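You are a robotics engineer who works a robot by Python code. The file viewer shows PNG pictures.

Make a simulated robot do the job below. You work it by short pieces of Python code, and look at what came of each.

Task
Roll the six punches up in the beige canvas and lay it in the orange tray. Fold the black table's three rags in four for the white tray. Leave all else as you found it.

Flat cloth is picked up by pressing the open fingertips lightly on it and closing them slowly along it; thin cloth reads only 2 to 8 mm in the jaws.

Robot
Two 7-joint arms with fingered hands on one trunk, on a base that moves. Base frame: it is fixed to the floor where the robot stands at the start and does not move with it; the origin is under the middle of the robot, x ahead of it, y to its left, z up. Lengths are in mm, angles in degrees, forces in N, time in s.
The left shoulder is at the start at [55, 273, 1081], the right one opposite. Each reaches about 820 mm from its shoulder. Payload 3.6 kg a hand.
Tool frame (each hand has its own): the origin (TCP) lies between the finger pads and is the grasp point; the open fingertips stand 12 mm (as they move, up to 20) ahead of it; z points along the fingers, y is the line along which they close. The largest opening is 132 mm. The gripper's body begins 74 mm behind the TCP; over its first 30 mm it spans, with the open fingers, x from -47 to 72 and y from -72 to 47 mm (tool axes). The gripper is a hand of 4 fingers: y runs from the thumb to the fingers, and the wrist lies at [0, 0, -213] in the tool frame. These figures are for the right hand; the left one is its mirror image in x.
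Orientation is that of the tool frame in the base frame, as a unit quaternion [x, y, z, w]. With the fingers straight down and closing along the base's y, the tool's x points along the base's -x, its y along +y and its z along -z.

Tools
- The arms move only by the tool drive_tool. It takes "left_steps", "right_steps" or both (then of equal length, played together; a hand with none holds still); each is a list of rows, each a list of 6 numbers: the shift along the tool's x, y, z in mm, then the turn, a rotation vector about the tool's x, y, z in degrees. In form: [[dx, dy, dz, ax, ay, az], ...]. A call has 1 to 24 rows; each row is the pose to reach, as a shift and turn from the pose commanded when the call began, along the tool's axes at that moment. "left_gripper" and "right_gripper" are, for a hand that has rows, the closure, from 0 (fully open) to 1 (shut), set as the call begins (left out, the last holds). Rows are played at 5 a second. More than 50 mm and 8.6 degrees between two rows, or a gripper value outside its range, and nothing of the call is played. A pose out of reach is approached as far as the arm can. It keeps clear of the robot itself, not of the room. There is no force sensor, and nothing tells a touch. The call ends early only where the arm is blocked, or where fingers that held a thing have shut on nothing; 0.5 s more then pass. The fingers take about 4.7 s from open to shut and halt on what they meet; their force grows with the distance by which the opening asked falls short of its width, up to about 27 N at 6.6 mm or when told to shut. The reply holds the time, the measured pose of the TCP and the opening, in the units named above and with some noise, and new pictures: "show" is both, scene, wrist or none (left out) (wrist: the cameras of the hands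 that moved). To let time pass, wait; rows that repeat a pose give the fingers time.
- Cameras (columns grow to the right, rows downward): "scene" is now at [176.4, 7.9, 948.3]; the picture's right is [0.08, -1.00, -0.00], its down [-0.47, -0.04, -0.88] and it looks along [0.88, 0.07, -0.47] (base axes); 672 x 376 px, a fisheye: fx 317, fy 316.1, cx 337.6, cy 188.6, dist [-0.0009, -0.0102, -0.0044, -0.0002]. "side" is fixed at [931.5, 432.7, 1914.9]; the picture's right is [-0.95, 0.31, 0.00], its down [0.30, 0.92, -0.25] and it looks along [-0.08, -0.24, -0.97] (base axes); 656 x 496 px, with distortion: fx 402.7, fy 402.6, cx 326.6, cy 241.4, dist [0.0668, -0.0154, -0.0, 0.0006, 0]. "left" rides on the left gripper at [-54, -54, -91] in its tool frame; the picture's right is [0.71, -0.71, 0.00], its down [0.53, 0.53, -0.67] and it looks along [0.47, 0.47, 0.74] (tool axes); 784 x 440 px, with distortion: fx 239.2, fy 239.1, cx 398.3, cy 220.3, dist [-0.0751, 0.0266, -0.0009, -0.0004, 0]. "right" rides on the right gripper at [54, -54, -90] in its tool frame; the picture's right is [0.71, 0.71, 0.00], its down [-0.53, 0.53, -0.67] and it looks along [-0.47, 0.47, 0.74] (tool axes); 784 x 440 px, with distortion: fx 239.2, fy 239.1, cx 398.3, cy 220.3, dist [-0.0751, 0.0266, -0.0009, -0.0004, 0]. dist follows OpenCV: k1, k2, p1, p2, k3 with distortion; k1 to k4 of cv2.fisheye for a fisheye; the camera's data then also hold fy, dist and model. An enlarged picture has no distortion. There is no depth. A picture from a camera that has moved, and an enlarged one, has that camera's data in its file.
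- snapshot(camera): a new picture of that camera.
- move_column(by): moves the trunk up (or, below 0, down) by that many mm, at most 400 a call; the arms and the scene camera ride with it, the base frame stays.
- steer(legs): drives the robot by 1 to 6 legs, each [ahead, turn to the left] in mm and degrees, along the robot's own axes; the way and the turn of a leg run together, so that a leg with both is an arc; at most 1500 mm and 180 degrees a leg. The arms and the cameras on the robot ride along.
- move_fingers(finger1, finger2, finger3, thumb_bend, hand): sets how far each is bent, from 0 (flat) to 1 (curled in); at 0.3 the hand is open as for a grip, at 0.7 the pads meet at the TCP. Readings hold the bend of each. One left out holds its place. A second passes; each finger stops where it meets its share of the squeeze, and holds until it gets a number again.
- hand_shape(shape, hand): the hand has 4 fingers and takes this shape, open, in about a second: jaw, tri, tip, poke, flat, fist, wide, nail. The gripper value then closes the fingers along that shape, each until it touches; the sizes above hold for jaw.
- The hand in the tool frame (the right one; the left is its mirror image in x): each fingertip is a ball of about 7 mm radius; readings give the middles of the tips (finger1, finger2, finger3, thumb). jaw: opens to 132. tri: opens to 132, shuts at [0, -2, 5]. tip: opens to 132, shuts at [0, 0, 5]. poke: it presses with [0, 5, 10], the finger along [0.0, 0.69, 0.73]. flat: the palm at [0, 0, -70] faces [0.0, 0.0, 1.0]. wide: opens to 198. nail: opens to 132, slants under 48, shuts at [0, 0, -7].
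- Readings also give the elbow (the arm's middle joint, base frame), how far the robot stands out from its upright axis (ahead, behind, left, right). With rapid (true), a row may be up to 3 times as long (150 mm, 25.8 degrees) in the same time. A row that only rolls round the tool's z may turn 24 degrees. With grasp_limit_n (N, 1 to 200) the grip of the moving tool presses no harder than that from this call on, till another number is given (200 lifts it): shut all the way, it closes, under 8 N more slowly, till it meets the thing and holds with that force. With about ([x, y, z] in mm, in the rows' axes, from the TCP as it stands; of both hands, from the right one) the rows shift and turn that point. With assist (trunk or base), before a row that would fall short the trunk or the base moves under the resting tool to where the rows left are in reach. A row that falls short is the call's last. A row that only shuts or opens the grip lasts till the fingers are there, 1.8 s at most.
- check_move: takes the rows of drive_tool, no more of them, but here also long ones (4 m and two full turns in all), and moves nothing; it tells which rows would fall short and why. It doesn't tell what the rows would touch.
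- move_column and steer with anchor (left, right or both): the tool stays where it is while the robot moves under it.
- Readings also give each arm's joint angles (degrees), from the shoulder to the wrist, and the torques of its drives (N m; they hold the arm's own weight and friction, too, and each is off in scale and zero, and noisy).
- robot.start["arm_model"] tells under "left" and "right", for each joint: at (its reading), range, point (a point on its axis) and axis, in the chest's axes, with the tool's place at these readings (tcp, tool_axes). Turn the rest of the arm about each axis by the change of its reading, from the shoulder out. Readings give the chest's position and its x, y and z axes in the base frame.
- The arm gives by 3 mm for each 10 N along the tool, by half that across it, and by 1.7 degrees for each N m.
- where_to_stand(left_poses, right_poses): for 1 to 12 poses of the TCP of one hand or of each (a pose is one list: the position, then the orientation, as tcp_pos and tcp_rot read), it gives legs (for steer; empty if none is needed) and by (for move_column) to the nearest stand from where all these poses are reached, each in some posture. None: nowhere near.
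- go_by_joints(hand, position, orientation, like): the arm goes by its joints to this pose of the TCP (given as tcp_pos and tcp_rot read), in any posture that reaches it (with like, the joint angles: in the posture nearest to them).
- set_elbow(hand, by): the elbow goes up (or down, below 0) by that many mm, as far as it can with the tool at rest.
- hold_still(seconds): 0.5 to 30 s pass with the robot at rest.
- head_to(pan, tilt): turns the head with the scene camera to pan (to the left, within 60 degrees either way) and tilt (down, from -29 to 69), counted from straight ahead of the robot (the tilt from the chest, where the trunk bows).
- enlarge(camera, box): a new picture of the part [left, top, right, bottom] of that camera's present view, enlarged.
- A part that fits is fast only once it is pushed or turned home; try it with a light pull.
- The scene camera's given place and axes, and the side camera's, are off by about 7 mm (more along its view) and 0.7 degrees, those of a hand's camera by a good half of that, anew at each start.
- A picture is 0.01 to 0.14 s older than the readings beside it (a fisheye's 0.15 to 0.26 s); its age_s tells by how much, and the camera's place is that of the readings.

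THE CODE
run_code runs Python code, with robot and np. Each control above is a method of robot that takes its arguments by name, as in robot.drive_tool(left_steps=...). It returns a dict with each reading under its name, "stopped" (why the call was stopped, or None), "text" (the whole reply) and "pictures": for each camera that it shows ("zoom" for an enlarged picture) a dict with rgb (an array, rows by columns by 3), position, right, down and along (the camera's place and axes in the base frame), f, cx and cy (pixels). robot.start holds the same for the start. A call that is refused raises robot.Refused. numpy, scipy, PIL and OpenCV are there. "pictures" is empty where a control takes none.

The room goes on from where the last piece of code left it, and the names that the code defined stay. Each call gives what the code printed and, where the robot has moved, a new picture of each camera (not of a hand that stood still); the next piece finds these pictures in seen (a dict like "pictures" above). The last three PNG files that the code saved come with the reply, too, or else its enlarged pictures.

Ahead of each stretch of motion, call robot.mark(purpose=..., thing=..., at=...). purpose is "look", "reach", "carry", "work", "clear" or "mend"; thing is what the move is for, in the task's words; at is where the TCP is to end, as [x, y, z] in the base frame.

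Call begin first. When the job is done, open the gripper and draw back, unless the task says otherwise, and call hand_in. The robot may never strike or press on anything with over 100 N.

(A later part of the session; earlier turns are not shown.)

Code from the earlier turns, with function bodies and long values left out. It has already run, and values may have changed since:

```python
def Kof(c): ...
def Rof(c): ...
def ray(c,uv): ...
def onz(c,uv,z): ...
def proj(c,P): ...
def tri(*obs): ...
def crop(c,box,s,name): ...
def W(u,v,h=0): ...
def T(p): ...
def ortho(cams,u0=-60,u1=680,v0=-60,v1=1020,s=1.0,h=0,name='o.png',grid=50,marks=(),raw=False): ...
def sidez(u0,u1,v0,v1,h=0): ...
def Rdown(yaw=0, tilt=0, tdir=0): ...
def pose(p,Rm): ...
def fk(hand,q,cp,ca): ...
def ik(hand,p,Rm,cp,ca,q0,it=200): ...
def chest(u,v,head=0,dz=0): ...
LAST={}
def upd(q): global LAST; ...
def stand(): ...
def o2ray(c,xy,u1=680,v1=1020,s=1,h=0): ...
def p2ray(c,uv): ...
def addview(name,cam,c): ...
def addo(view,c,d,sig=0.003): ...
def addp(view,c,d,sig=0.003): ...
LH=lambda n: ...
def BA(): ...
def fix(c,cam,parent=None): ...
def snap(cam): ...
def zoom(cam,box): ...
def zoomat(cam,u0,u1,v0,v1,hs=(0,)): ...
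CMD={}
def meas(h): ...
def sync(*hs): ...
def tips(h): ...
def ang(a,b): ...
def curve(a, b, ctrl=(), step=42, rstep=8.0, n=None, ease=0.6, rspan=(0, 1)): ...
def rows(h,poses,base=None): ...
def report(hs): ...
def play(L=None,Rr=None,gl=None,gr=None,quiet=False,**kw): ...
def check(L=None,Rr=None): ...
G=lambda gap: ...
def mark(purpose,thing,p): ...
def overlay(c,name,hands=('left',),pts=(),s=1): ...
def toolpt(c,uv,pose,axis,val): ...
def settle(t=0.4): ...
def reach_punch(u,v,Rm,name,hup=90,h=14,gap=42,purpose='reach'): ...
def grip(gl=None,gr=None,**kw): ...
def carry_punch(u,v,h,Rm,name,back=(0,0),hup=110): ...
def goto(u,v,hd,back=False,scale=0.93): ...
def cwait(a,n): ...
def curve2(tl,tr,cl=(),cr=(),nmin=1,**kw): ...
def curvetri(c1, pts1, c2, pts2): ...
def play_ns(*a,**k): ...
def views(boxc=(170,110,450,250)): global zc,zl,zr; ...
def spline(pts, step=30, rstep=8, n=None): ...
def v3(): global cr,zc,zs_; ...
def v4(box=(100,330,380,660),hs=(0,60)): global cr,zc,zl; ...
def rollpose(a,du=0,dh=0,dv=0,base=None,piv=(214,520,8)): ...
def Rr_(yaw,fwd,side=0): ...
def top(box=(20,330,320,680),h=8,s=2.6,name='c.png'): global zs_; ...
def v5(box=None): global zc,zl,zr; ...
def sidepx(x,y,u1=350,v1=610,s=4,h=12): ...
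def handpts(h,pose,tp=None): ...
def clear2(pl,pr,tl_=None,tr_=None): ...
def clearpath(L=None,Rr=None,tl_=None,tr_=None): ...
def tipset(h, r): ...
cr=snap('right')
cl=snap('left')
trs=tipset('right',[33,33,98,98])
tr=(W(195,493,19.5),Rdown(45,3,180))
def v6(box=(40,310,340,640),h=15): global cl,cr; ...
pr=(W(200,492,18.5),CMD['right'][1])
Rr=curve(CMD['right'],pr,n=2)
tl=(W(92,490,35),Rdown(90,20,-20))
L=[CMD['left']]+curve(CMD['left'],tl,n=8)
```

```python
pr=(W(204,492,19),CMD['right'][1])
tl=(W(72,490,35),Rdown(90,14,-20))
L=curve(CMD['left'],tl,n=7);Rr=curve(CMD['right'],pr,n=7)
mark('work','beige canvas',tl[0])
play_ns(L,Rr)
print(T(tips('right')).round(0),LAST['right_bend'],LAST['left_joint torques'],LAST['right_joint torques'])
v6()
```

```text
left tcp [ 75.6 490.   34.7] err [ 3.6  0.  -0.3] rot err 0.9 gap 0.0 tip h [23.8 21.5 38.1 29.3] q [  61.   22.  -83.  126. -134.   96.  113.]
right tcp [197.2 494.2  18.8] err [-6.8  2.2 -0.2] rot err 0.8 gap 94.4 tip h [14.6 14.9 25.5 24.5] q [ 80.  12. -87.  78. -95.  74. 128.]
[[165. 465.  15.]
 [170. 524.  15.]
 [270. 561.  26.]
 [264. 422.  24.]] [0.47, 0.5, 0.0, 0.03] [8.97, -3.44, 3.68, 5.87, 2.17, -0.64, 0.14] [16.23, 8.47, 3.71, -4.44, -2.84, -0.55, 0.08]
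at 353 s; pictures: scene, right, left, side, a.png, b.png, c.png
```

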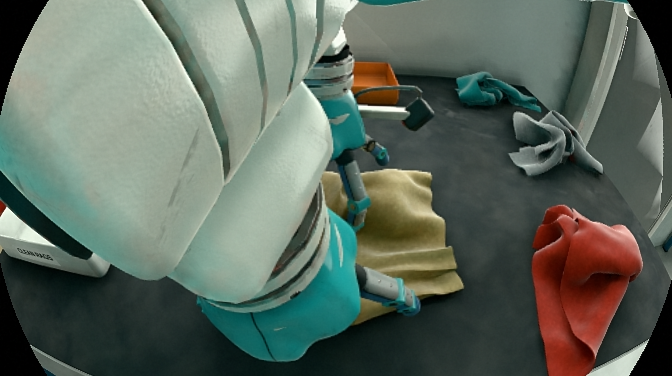

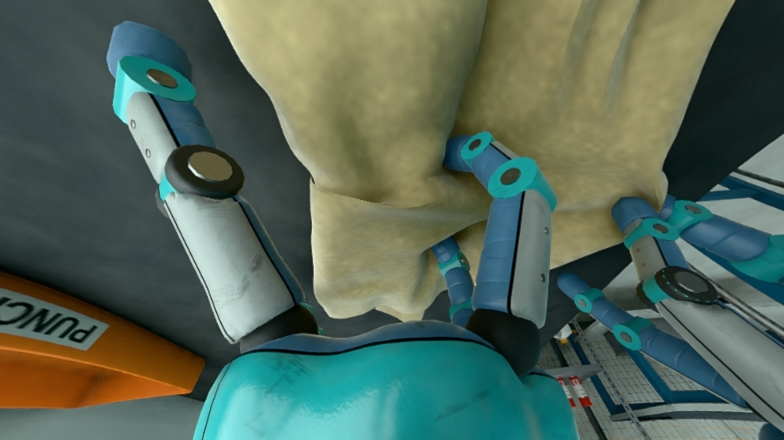

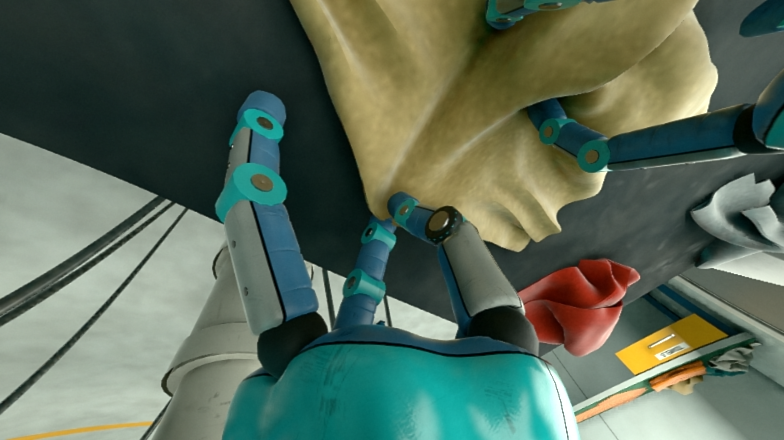

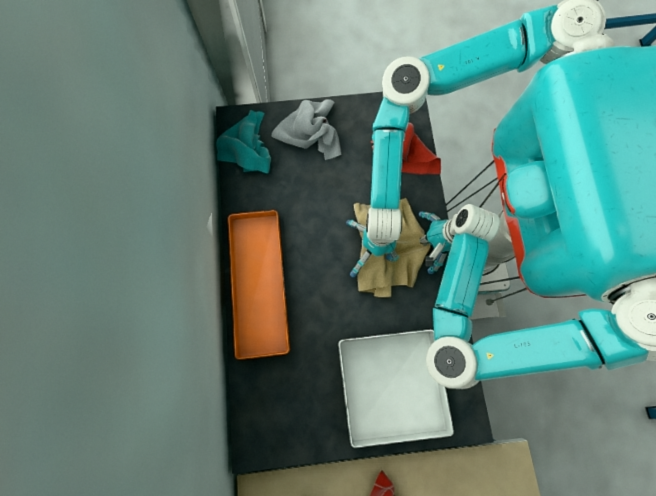

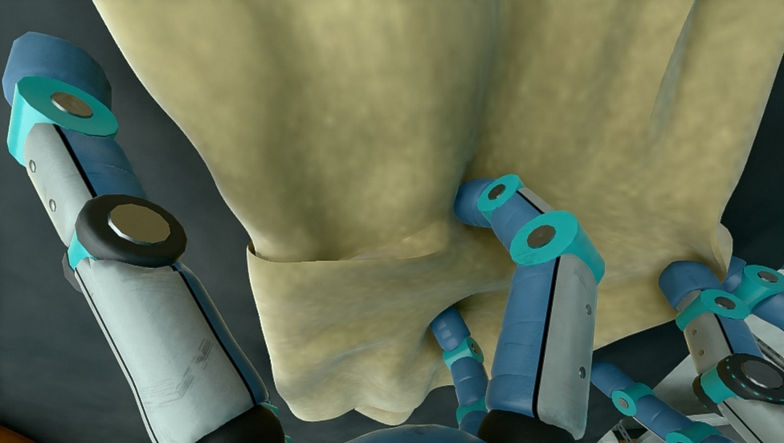

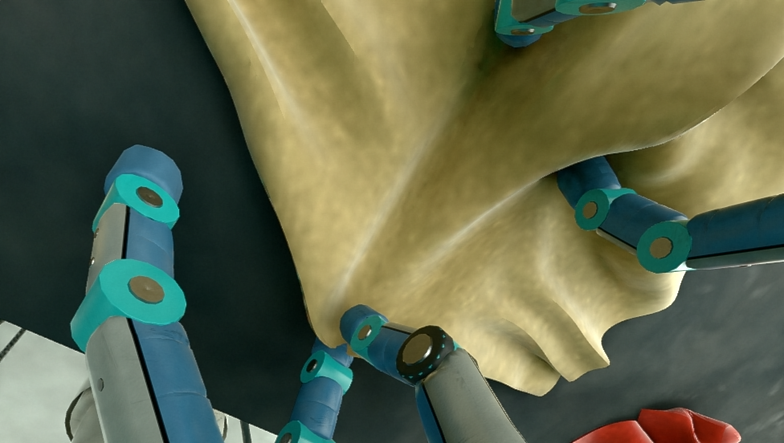

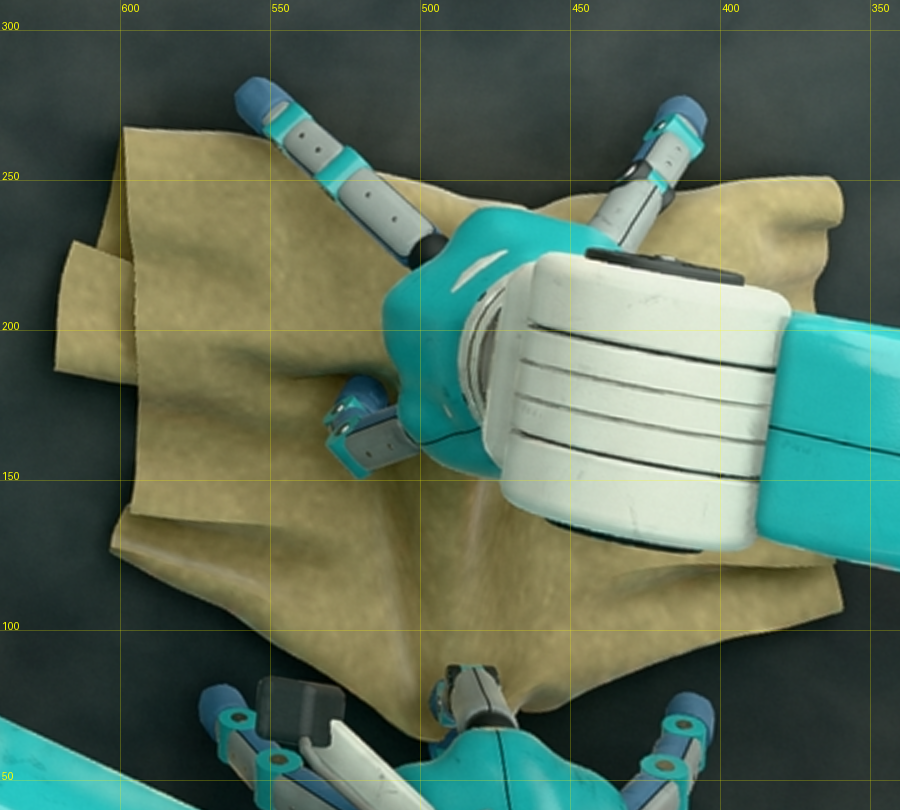

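```python
cr=snap('right');overlay(cr,'a.png',hands=(),s=2)
ortho(cr,90,310,400,640,3.4,20,'b.png',marks=[T(t) for t in tips('right')])
zc=zoomat('scene',100,300,340,520,hs=(0,50));overlay(zc,'c.png',hands=())
print(T(cr['position']))
```

```text
[203.7 412.6 111.2]
at 353 s; pictures: a.png, b.png, c.png
```

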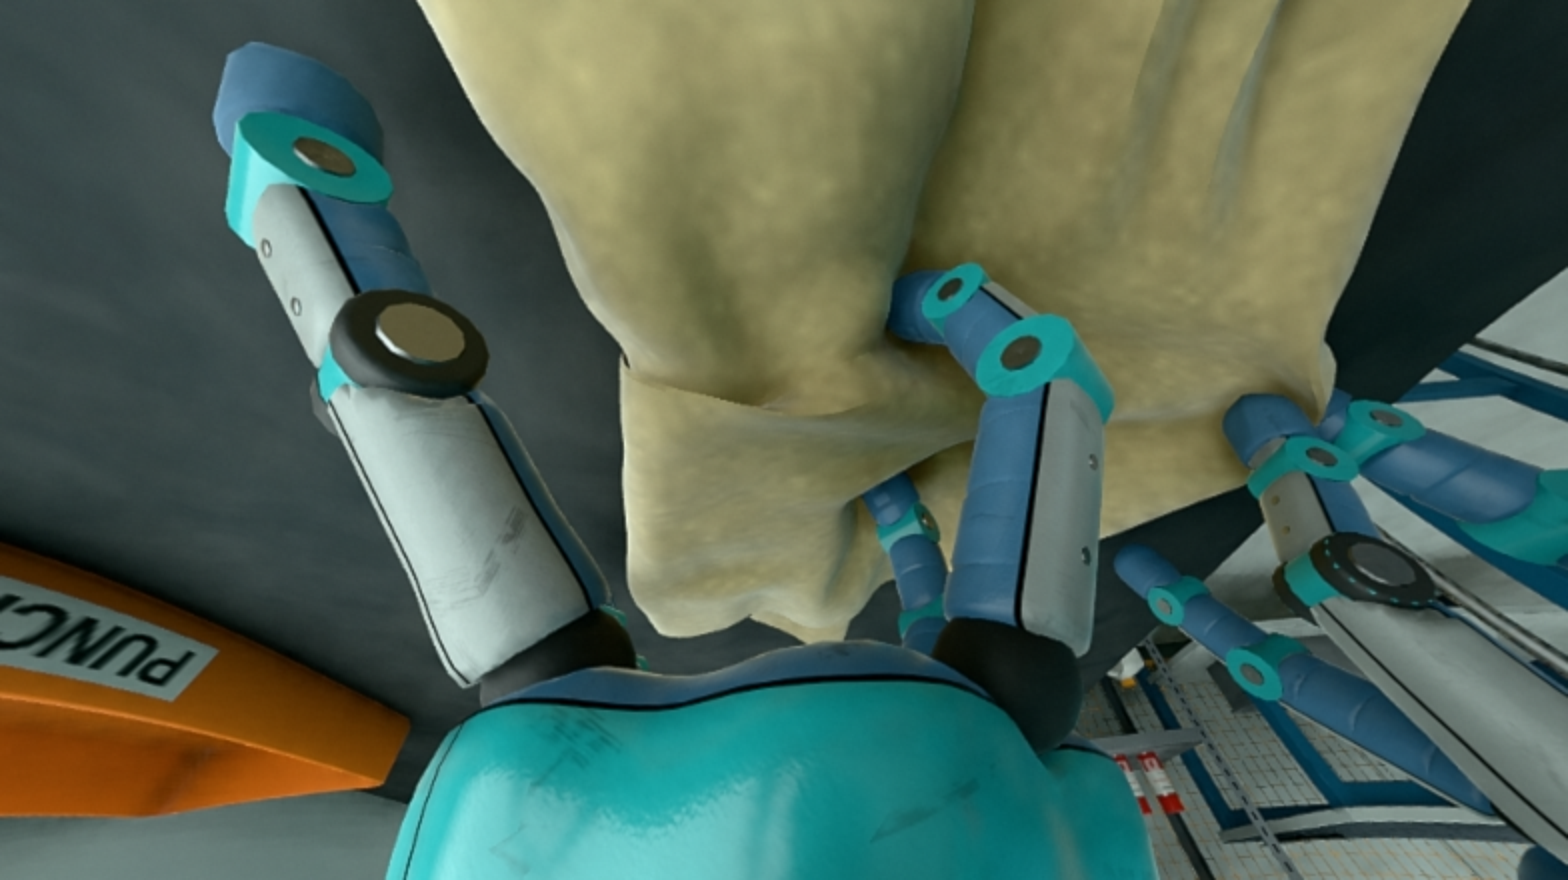

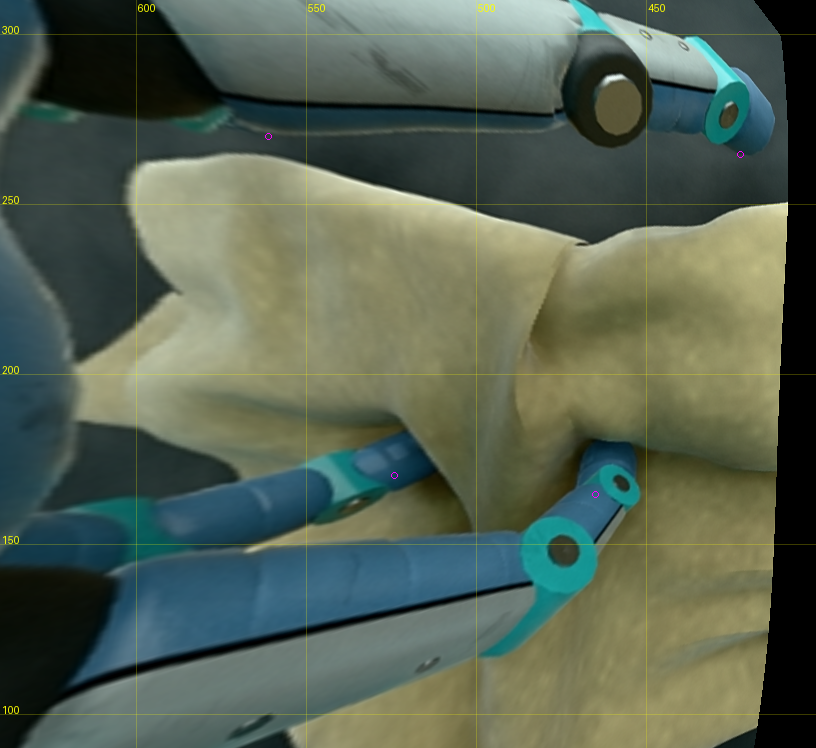

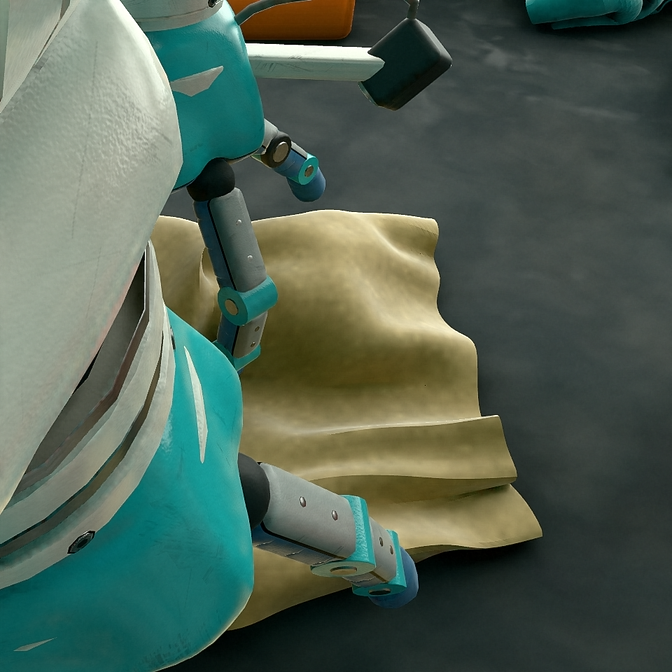

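```python
pr=(W(208,492,19.5),CMD['right'][1])
tl=(W(60,493,35),Rdown(90,11,-20))
L=curve(CMD['left'],tl,n=5);Rr=curve(CMD['right'],pr,n=5)
mark('work','beige canvas',tl[0])
play_ns(L,Rr)
print(T(tips('right')).round(0),LAST['right_bend'],LAST['left_joint torques'],LAST['right_joint torques'])
def v7(box=(40,310,340,640)):
    global cr
    cr=snap('right');overlay(cr,'a.png',hands=(),s=2)
    ortho(cr,box[0]+30,box[1],400,640,3.2,20,'b.png',marks=[T(t) for t in tips('right')])
    top(box,h=15,s=3)
v7()
```

```text
left tcp [ 62.8 492.6  35.1] err [ 2.8 -0.4  0.1] rot err 0.8 gap 0.0 tip h [25.9 22.5 36.7 29.6] q [  61.   21.  -82.  126. -131.   97.  114.]
right tcp [203.7 493.1  18.8] err [-4.3  1.1 -0.7] rot err 0.6 gap 93.2 tip h [13.8 15.  25.9 24.7] q [ 80.  12. -87.  77. -95.  74. 127.]
[[173. 466.  14.]
 [177. 522.  15.]
 [276. 560.  26.]
 [271. 421.  25.]] [0.49, 0.51, 0.0, 0.03] [9.6, -1.01, 4.4, 4.81, 1.87, -0.43, 0.05] [15.88, 6.63, 4.06, -3.59, -1.9, -0.19, 0.02]
at 355 s; pictures: scene, right, left, side, a.png, b.png, c.png
```

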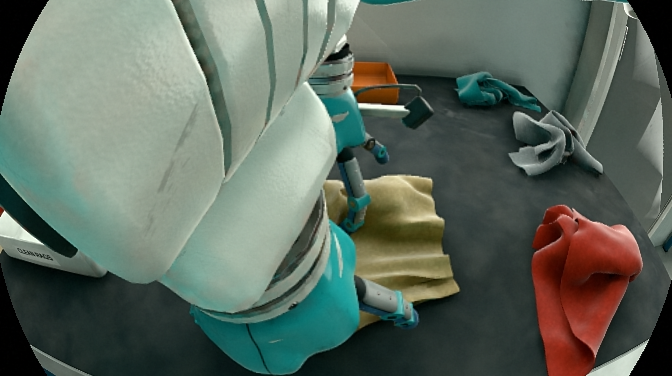

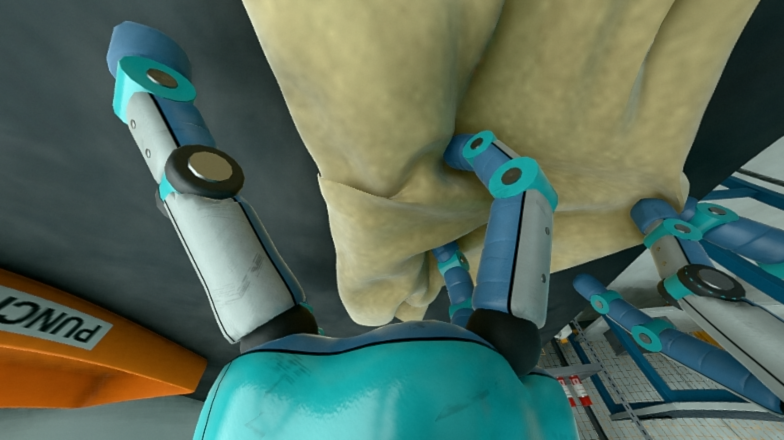

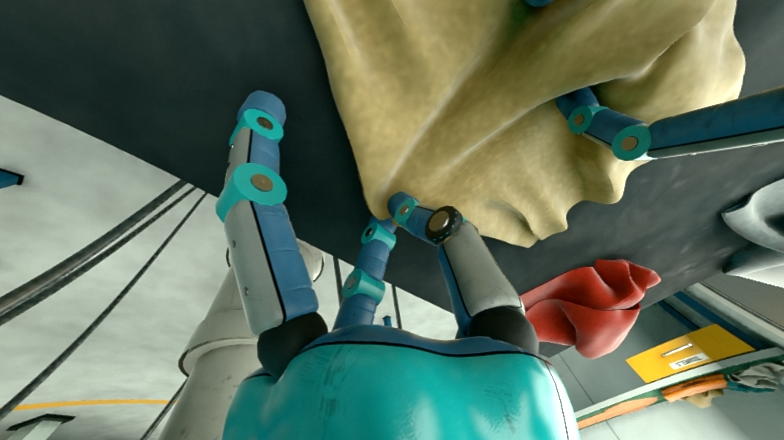

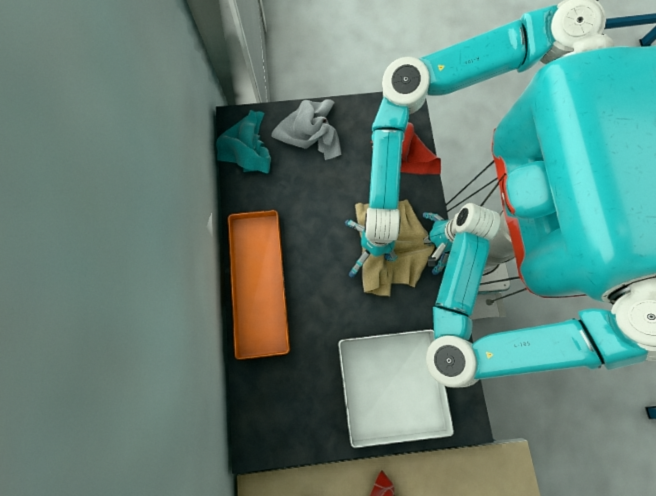

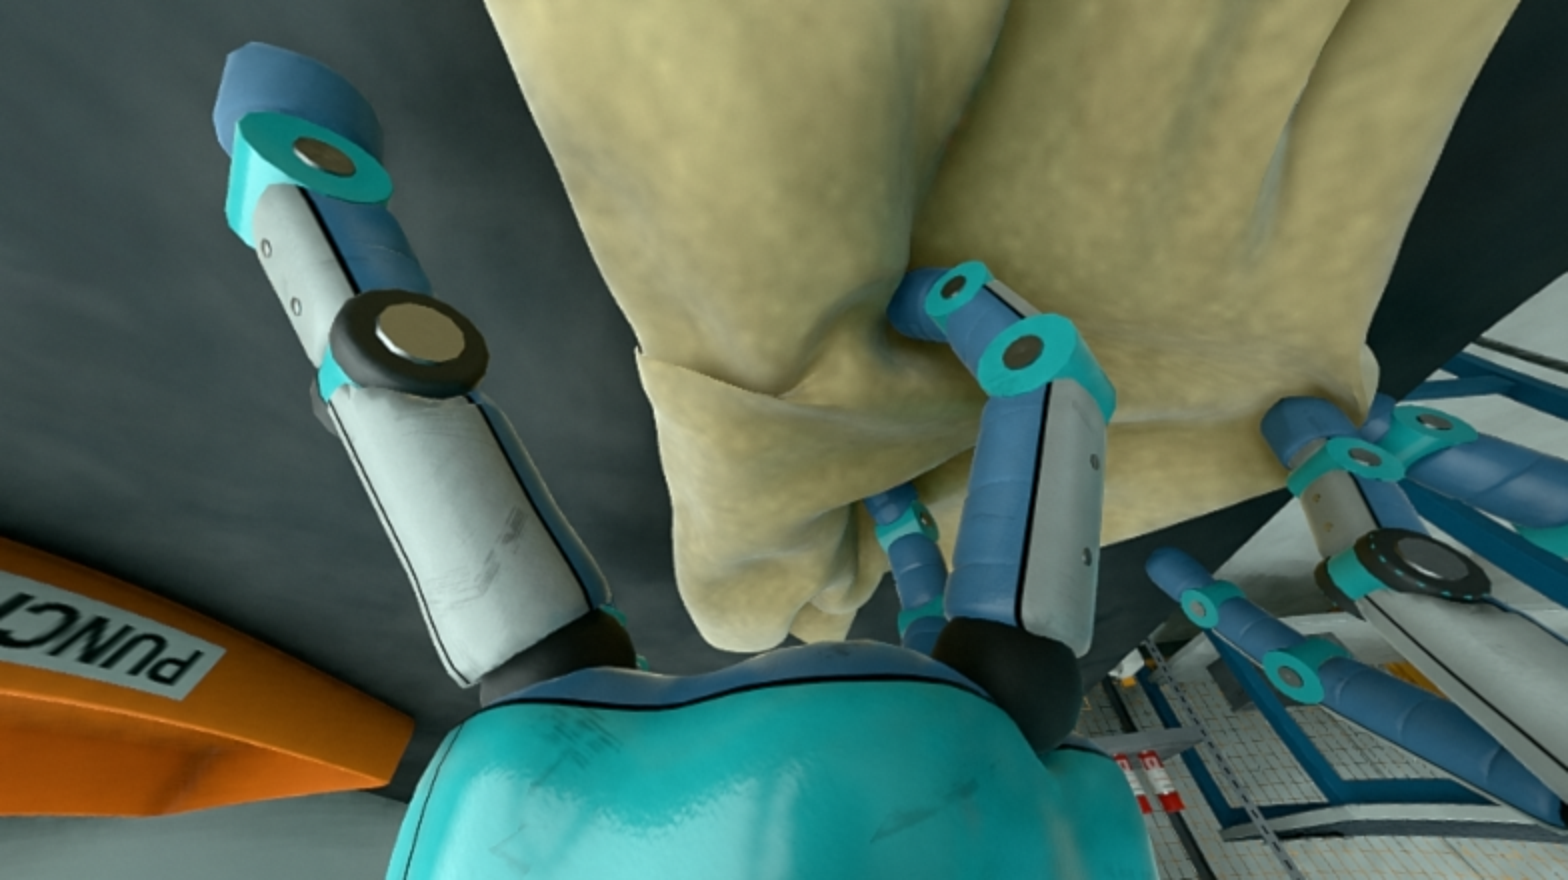

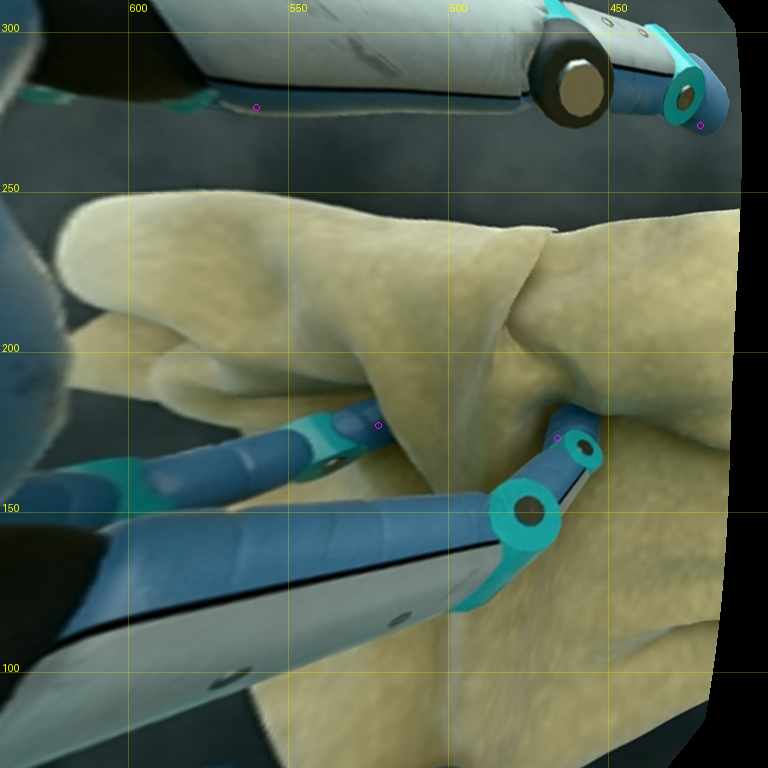

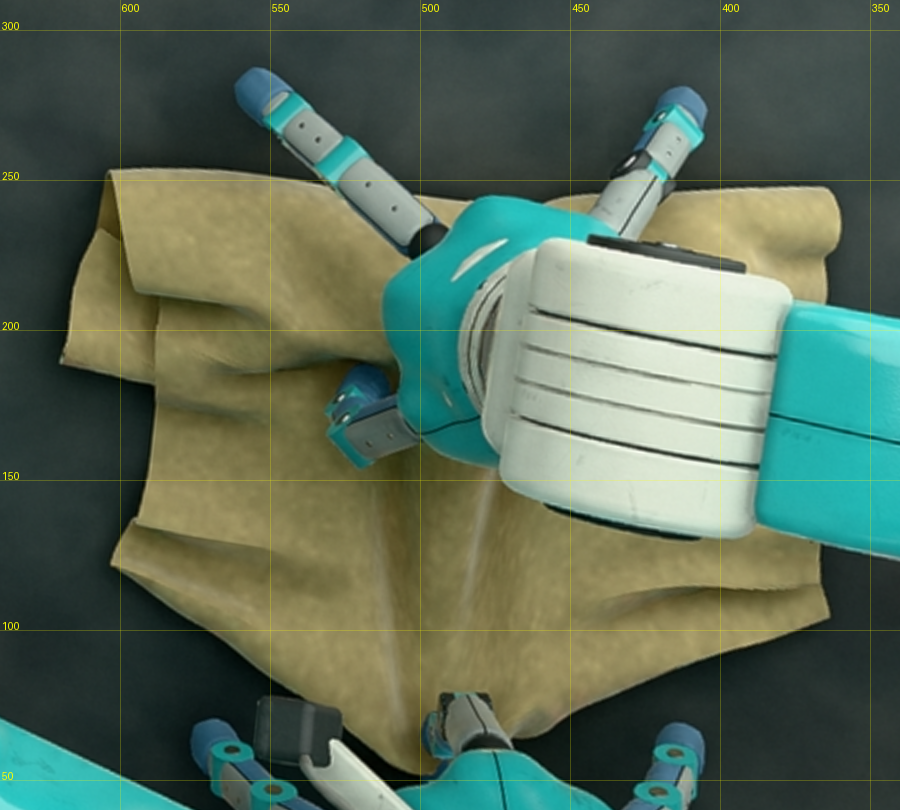

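```python
Rq=CMD['right'][1]
tp=[(187,15),(192,20),(199,25),(207,29.5),(217,33),(229,35.5)]
D=[123,120.5,118,116,114,113]
Rr=[(W(u+23.5,492,h+7),Rq) for u,h in tp]
L=[(W(u-d,493,35+i*1.2),Rdown(90,11+i*1.5,-20)) for i,((u,h),d) in enumerate(zip(tp,D))]
print(clearpath(L,Rr,None,trs))
mark('work','beige canvas',Rr[-1][0])
play_ns(L,Rr)
print(T(tips('right')).round(0),LAST['right_bend'],LAST['left_joint torques'],LAST['right_joint torques'])
v7((80,350,340,640))
```

```text
[61, 59, 58, 56, 55, 55]
left tcp [115.6 493.3  41.5] err [-0.4  0.3  0.5] rot err 0.2 gap 0.0 tip h [28.2 28.3 46.3 36.9] q [  62.   25.  -81.  124. -136.   92.  109.]
right tcp [253.3 491.6  41.5] err [ 0.8 -0.4 -1. ] rot err 0.5 gap 90.4 tip h [36.9 38.8 49.1 48.4] q [ 82.  10. -84.  66. -92.  77. 118.]
[[227. 469.  37.]
 [230. 517.  39.]
 [326. 558.  49.]
 [320. 419.  48.]] [0.53, 0.54, 0.0, 0.03] [14.42, 2.01, 6.13, 2.26, -0.36, 0.1, 0.14] [15.38, 3.4, 4.2, -0.12, 0.03, -0.21, 0.21]
at 357 s; pictures: scene, right, left, side, a.png, b.png, c.png
```

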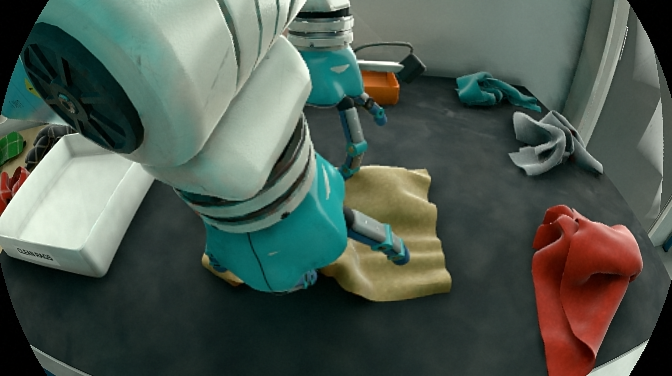

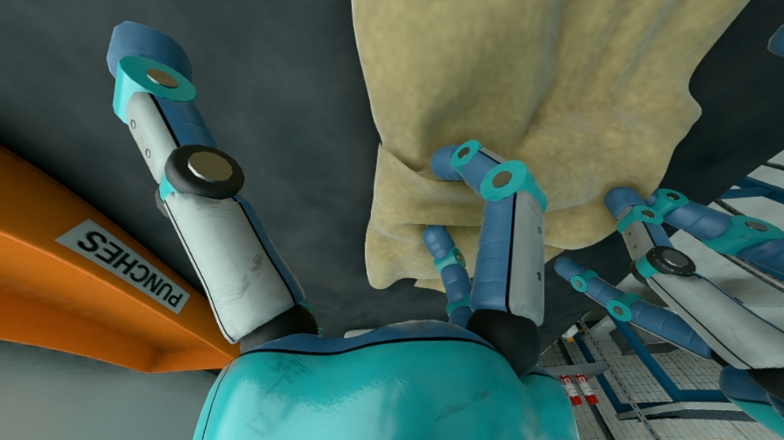

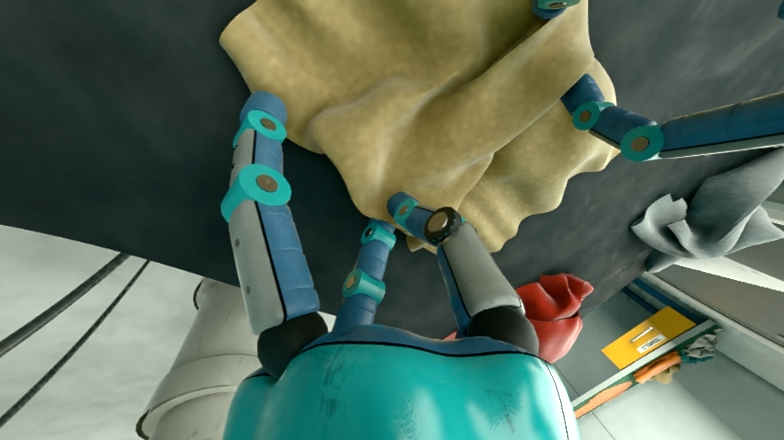

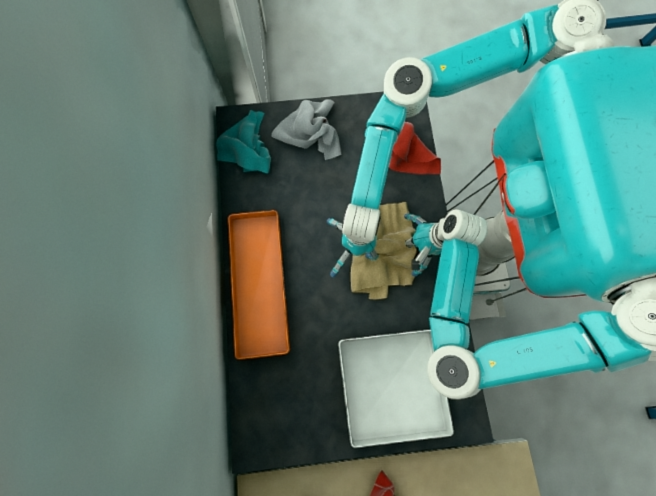

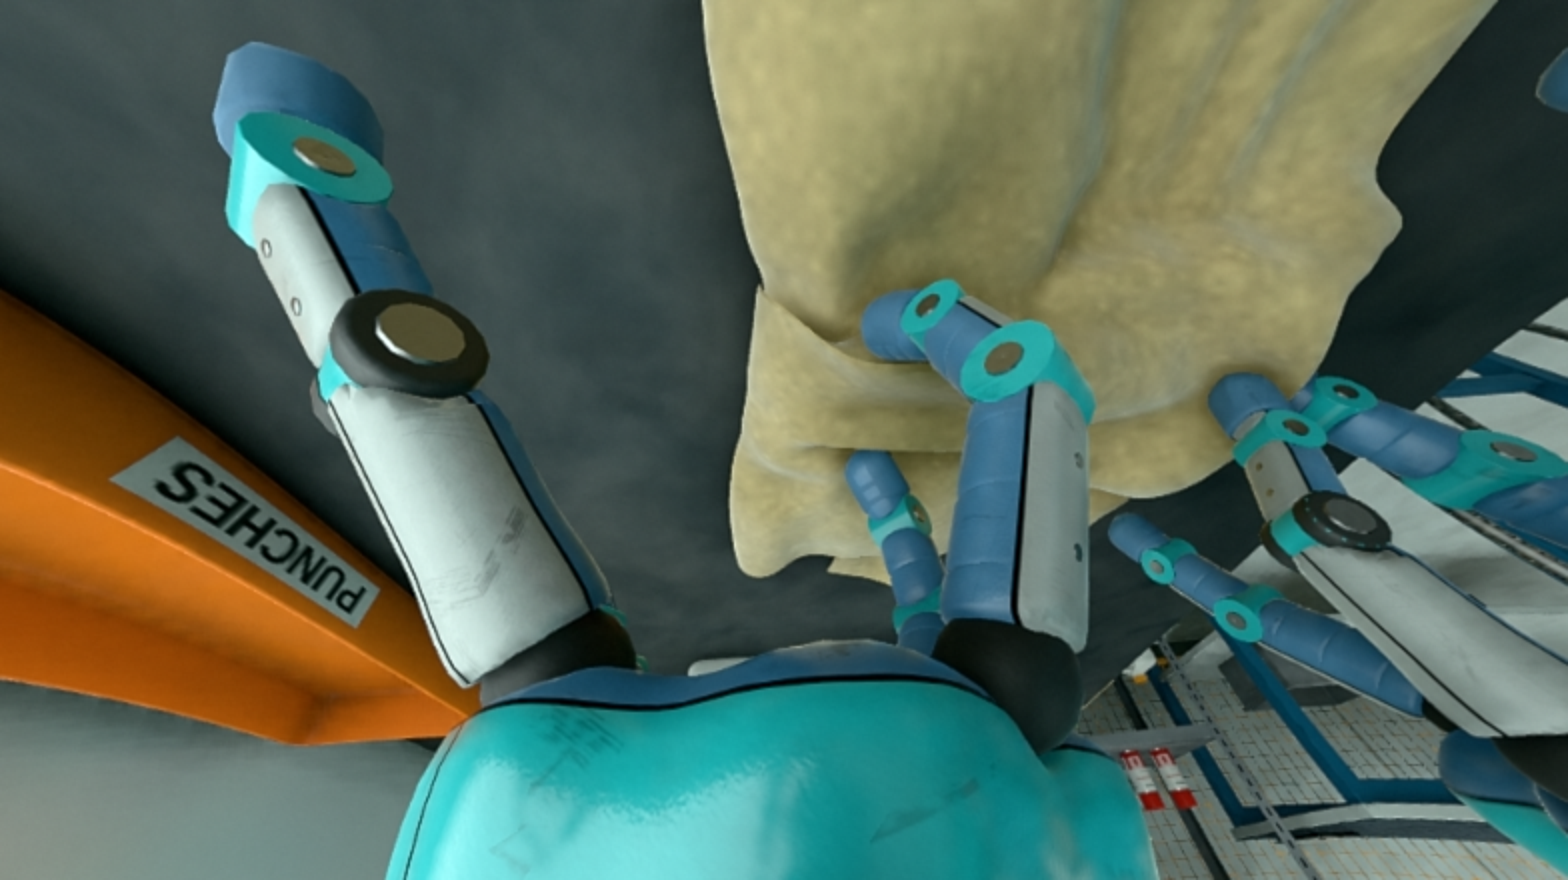

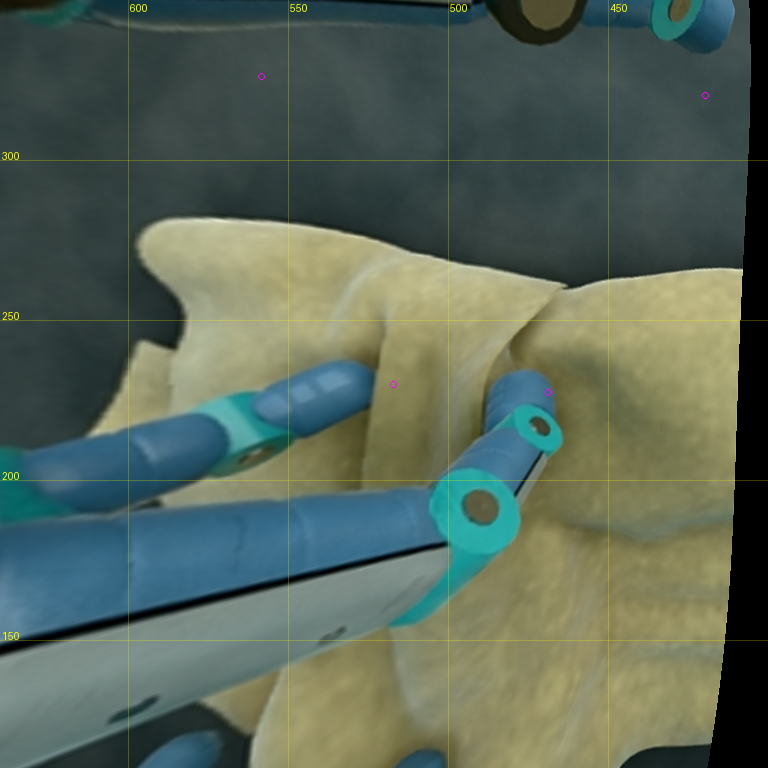

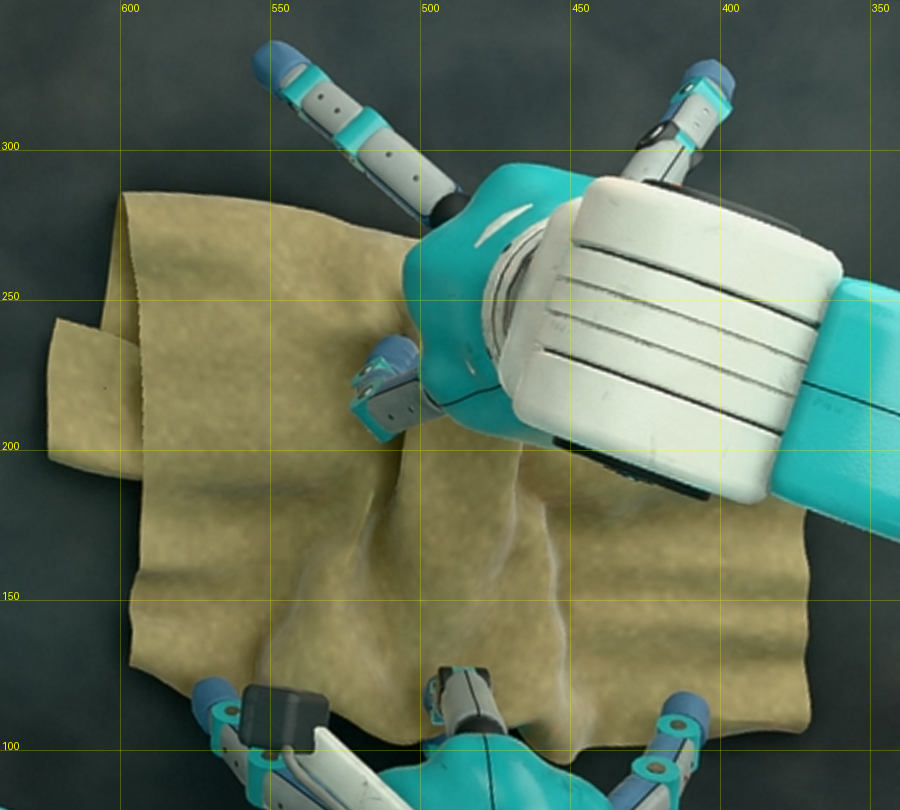

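```python
zs=zoomat('side',150,310,540,660);ortho(zs,150,310,540,660,6,8,'a.png',grid=20)
zc=zoomat('scene',140,300,350,500,hs=(0,40));overlay(zc,'b.png',hands=())
cl=snap('left');overlay(cl,'c.png',hands=(),s=2)
print(LAST['right_joint torques'])
```

```text
[15.38, 3.4, 4.2, -0.12, 0.03, -0.21, 0.21]
at 357 s; pictures: a.png, b.png, c.png
```

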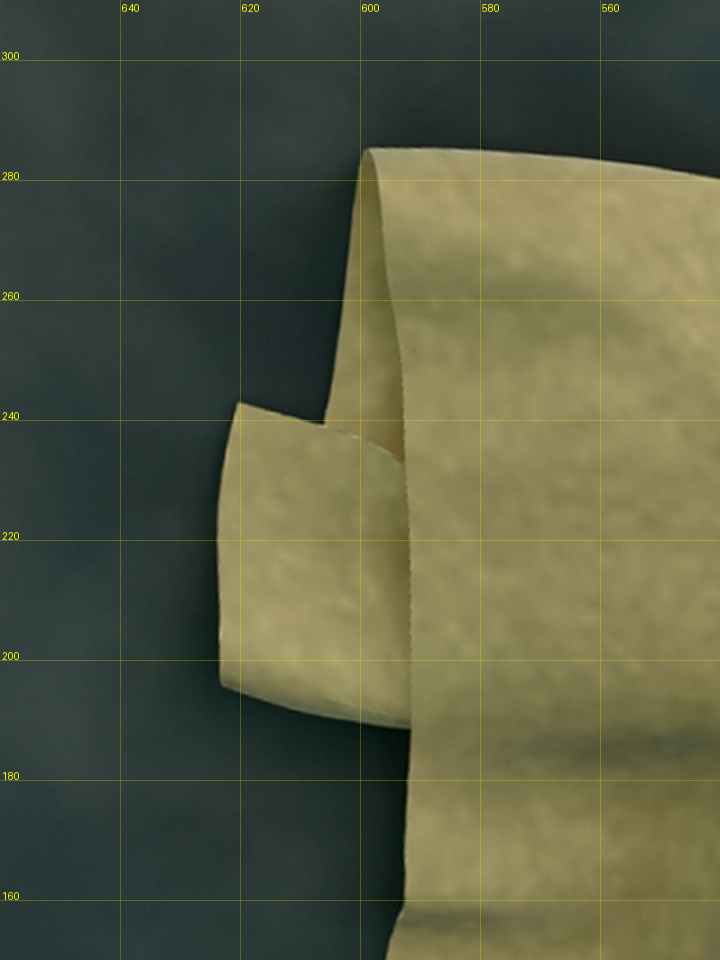

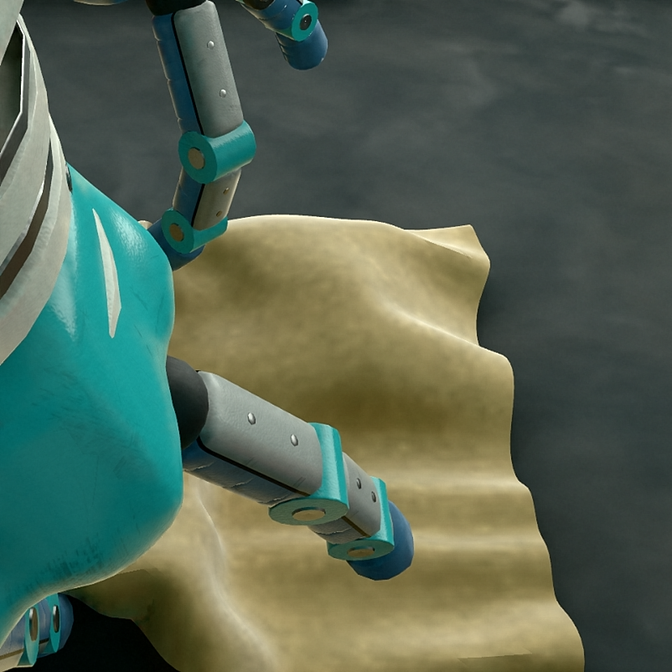

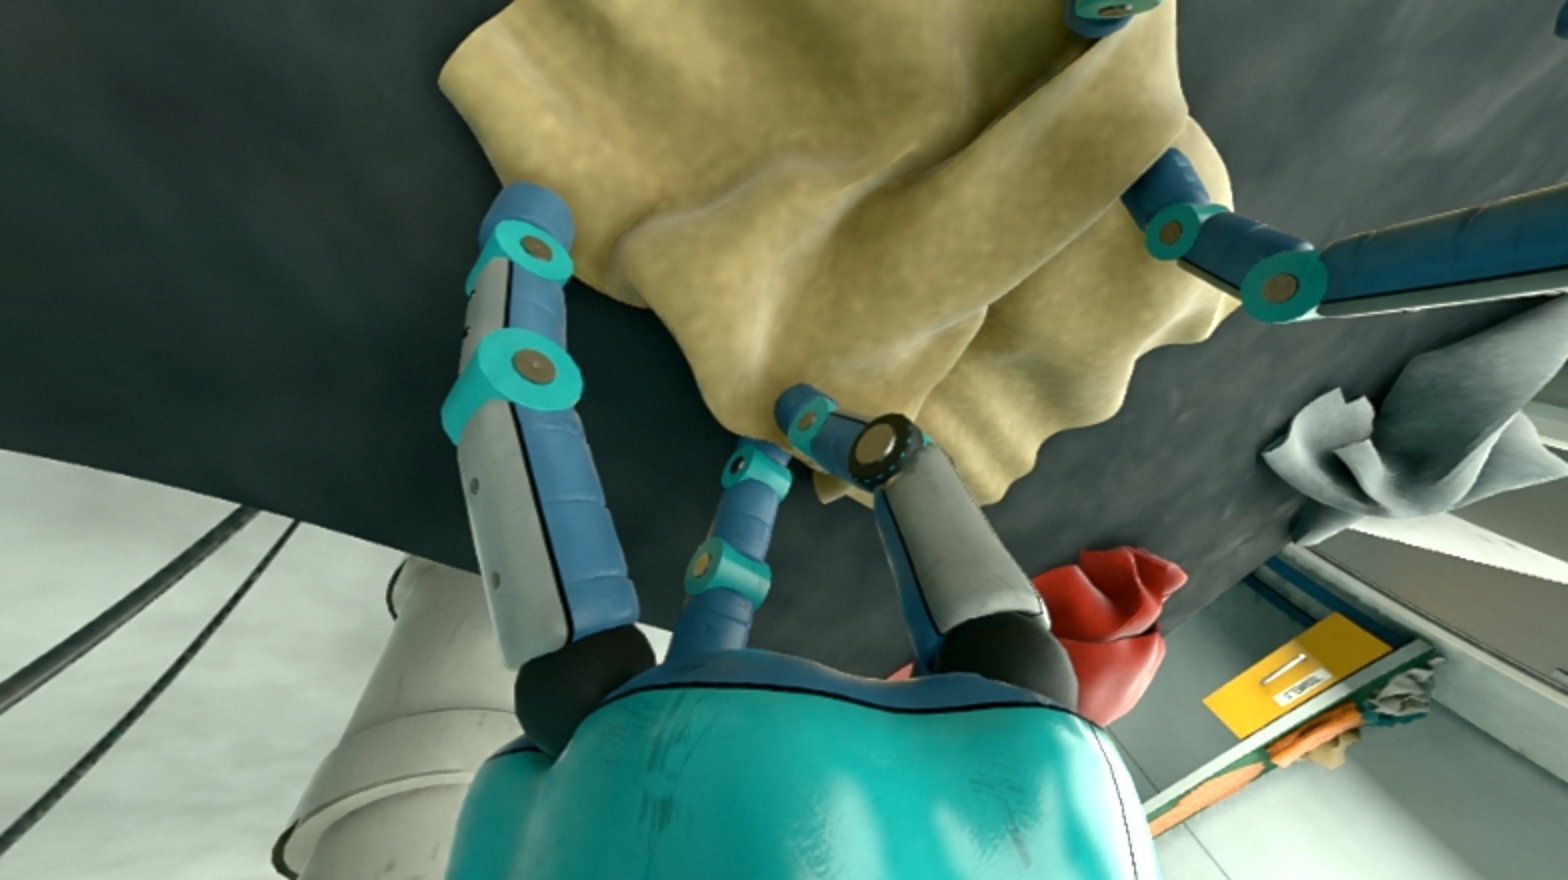

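```python
def RT(u,h,v=492): return (W(u+23.5,v,h+8),Rq)
Rr=curve(CMD['right'],RT(176,11),ctrl=[W(240,492,56),W(196,492,56)],n=6)
L=curve(CMD['left'],(W(112,493,37),Rdown(90,25,-20)),n=4)
print(clearpath(L,Rr,None,trs))
tp=[(181,11),(188,13),(196,16),(204,19),(212,21.5),(222,23)]
L+= [L[-1]]*(len(Rr)-len(L))
Rr+=[RT(u,h) for u,h in tp]
L+=[(W(112+(u-181)*0.9,493,37+i*0.6),Rdown(90,25,-20)) for i,(u,h) in enumerate(tp)]
print(clearpath(L,Rr,None,trs))
mark('work','beige canvas',Rr[-1][0])
play_ns(L,Rr)
print(T(tips('right')).round(0),LAST['right_bend'],LAST['left_joint torques'],LAST['right_joint torques'])
v7((80,350,340,640))
```

```text
[48, 39, 30, 23, 19, 17]
[48, 39, 30, 23, 19, 17, 21, 22, 24, 24, 24, 25]
left tcp [148.  493.1  39.5] err [-0.9  0.1 -0.5] rot err 0.4 gap 0.0 tip h [25.4 26.  46.2 35.3] q [  63.   27.  -83.  122. -143.   88.  108.]
right tcp [245.7 491.4  31.1] err [ 0.2 -0.6  0.1] rot err 0.6 gap 90.8 tip h [27.4 26.9 38.4 37.7] q [ 81.  10. -85.  67. -92.  76. 119.]
[[220. 468.  27.]
 [223. 516.  27.]
 [319. 558.  38.]
 [313. 419.  38.]] [0.53, 0.54, 0.0, 0.03] [14.22, 2.34, 5.61, 2.56, -0.45, 0.14, 0.2] [14.1, 3.36, 3.35, -0.46, -0.23, -0.4, 0.14]
at 360 s; pictures: scene, right, left, side, a.png, b.png, c.png
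```

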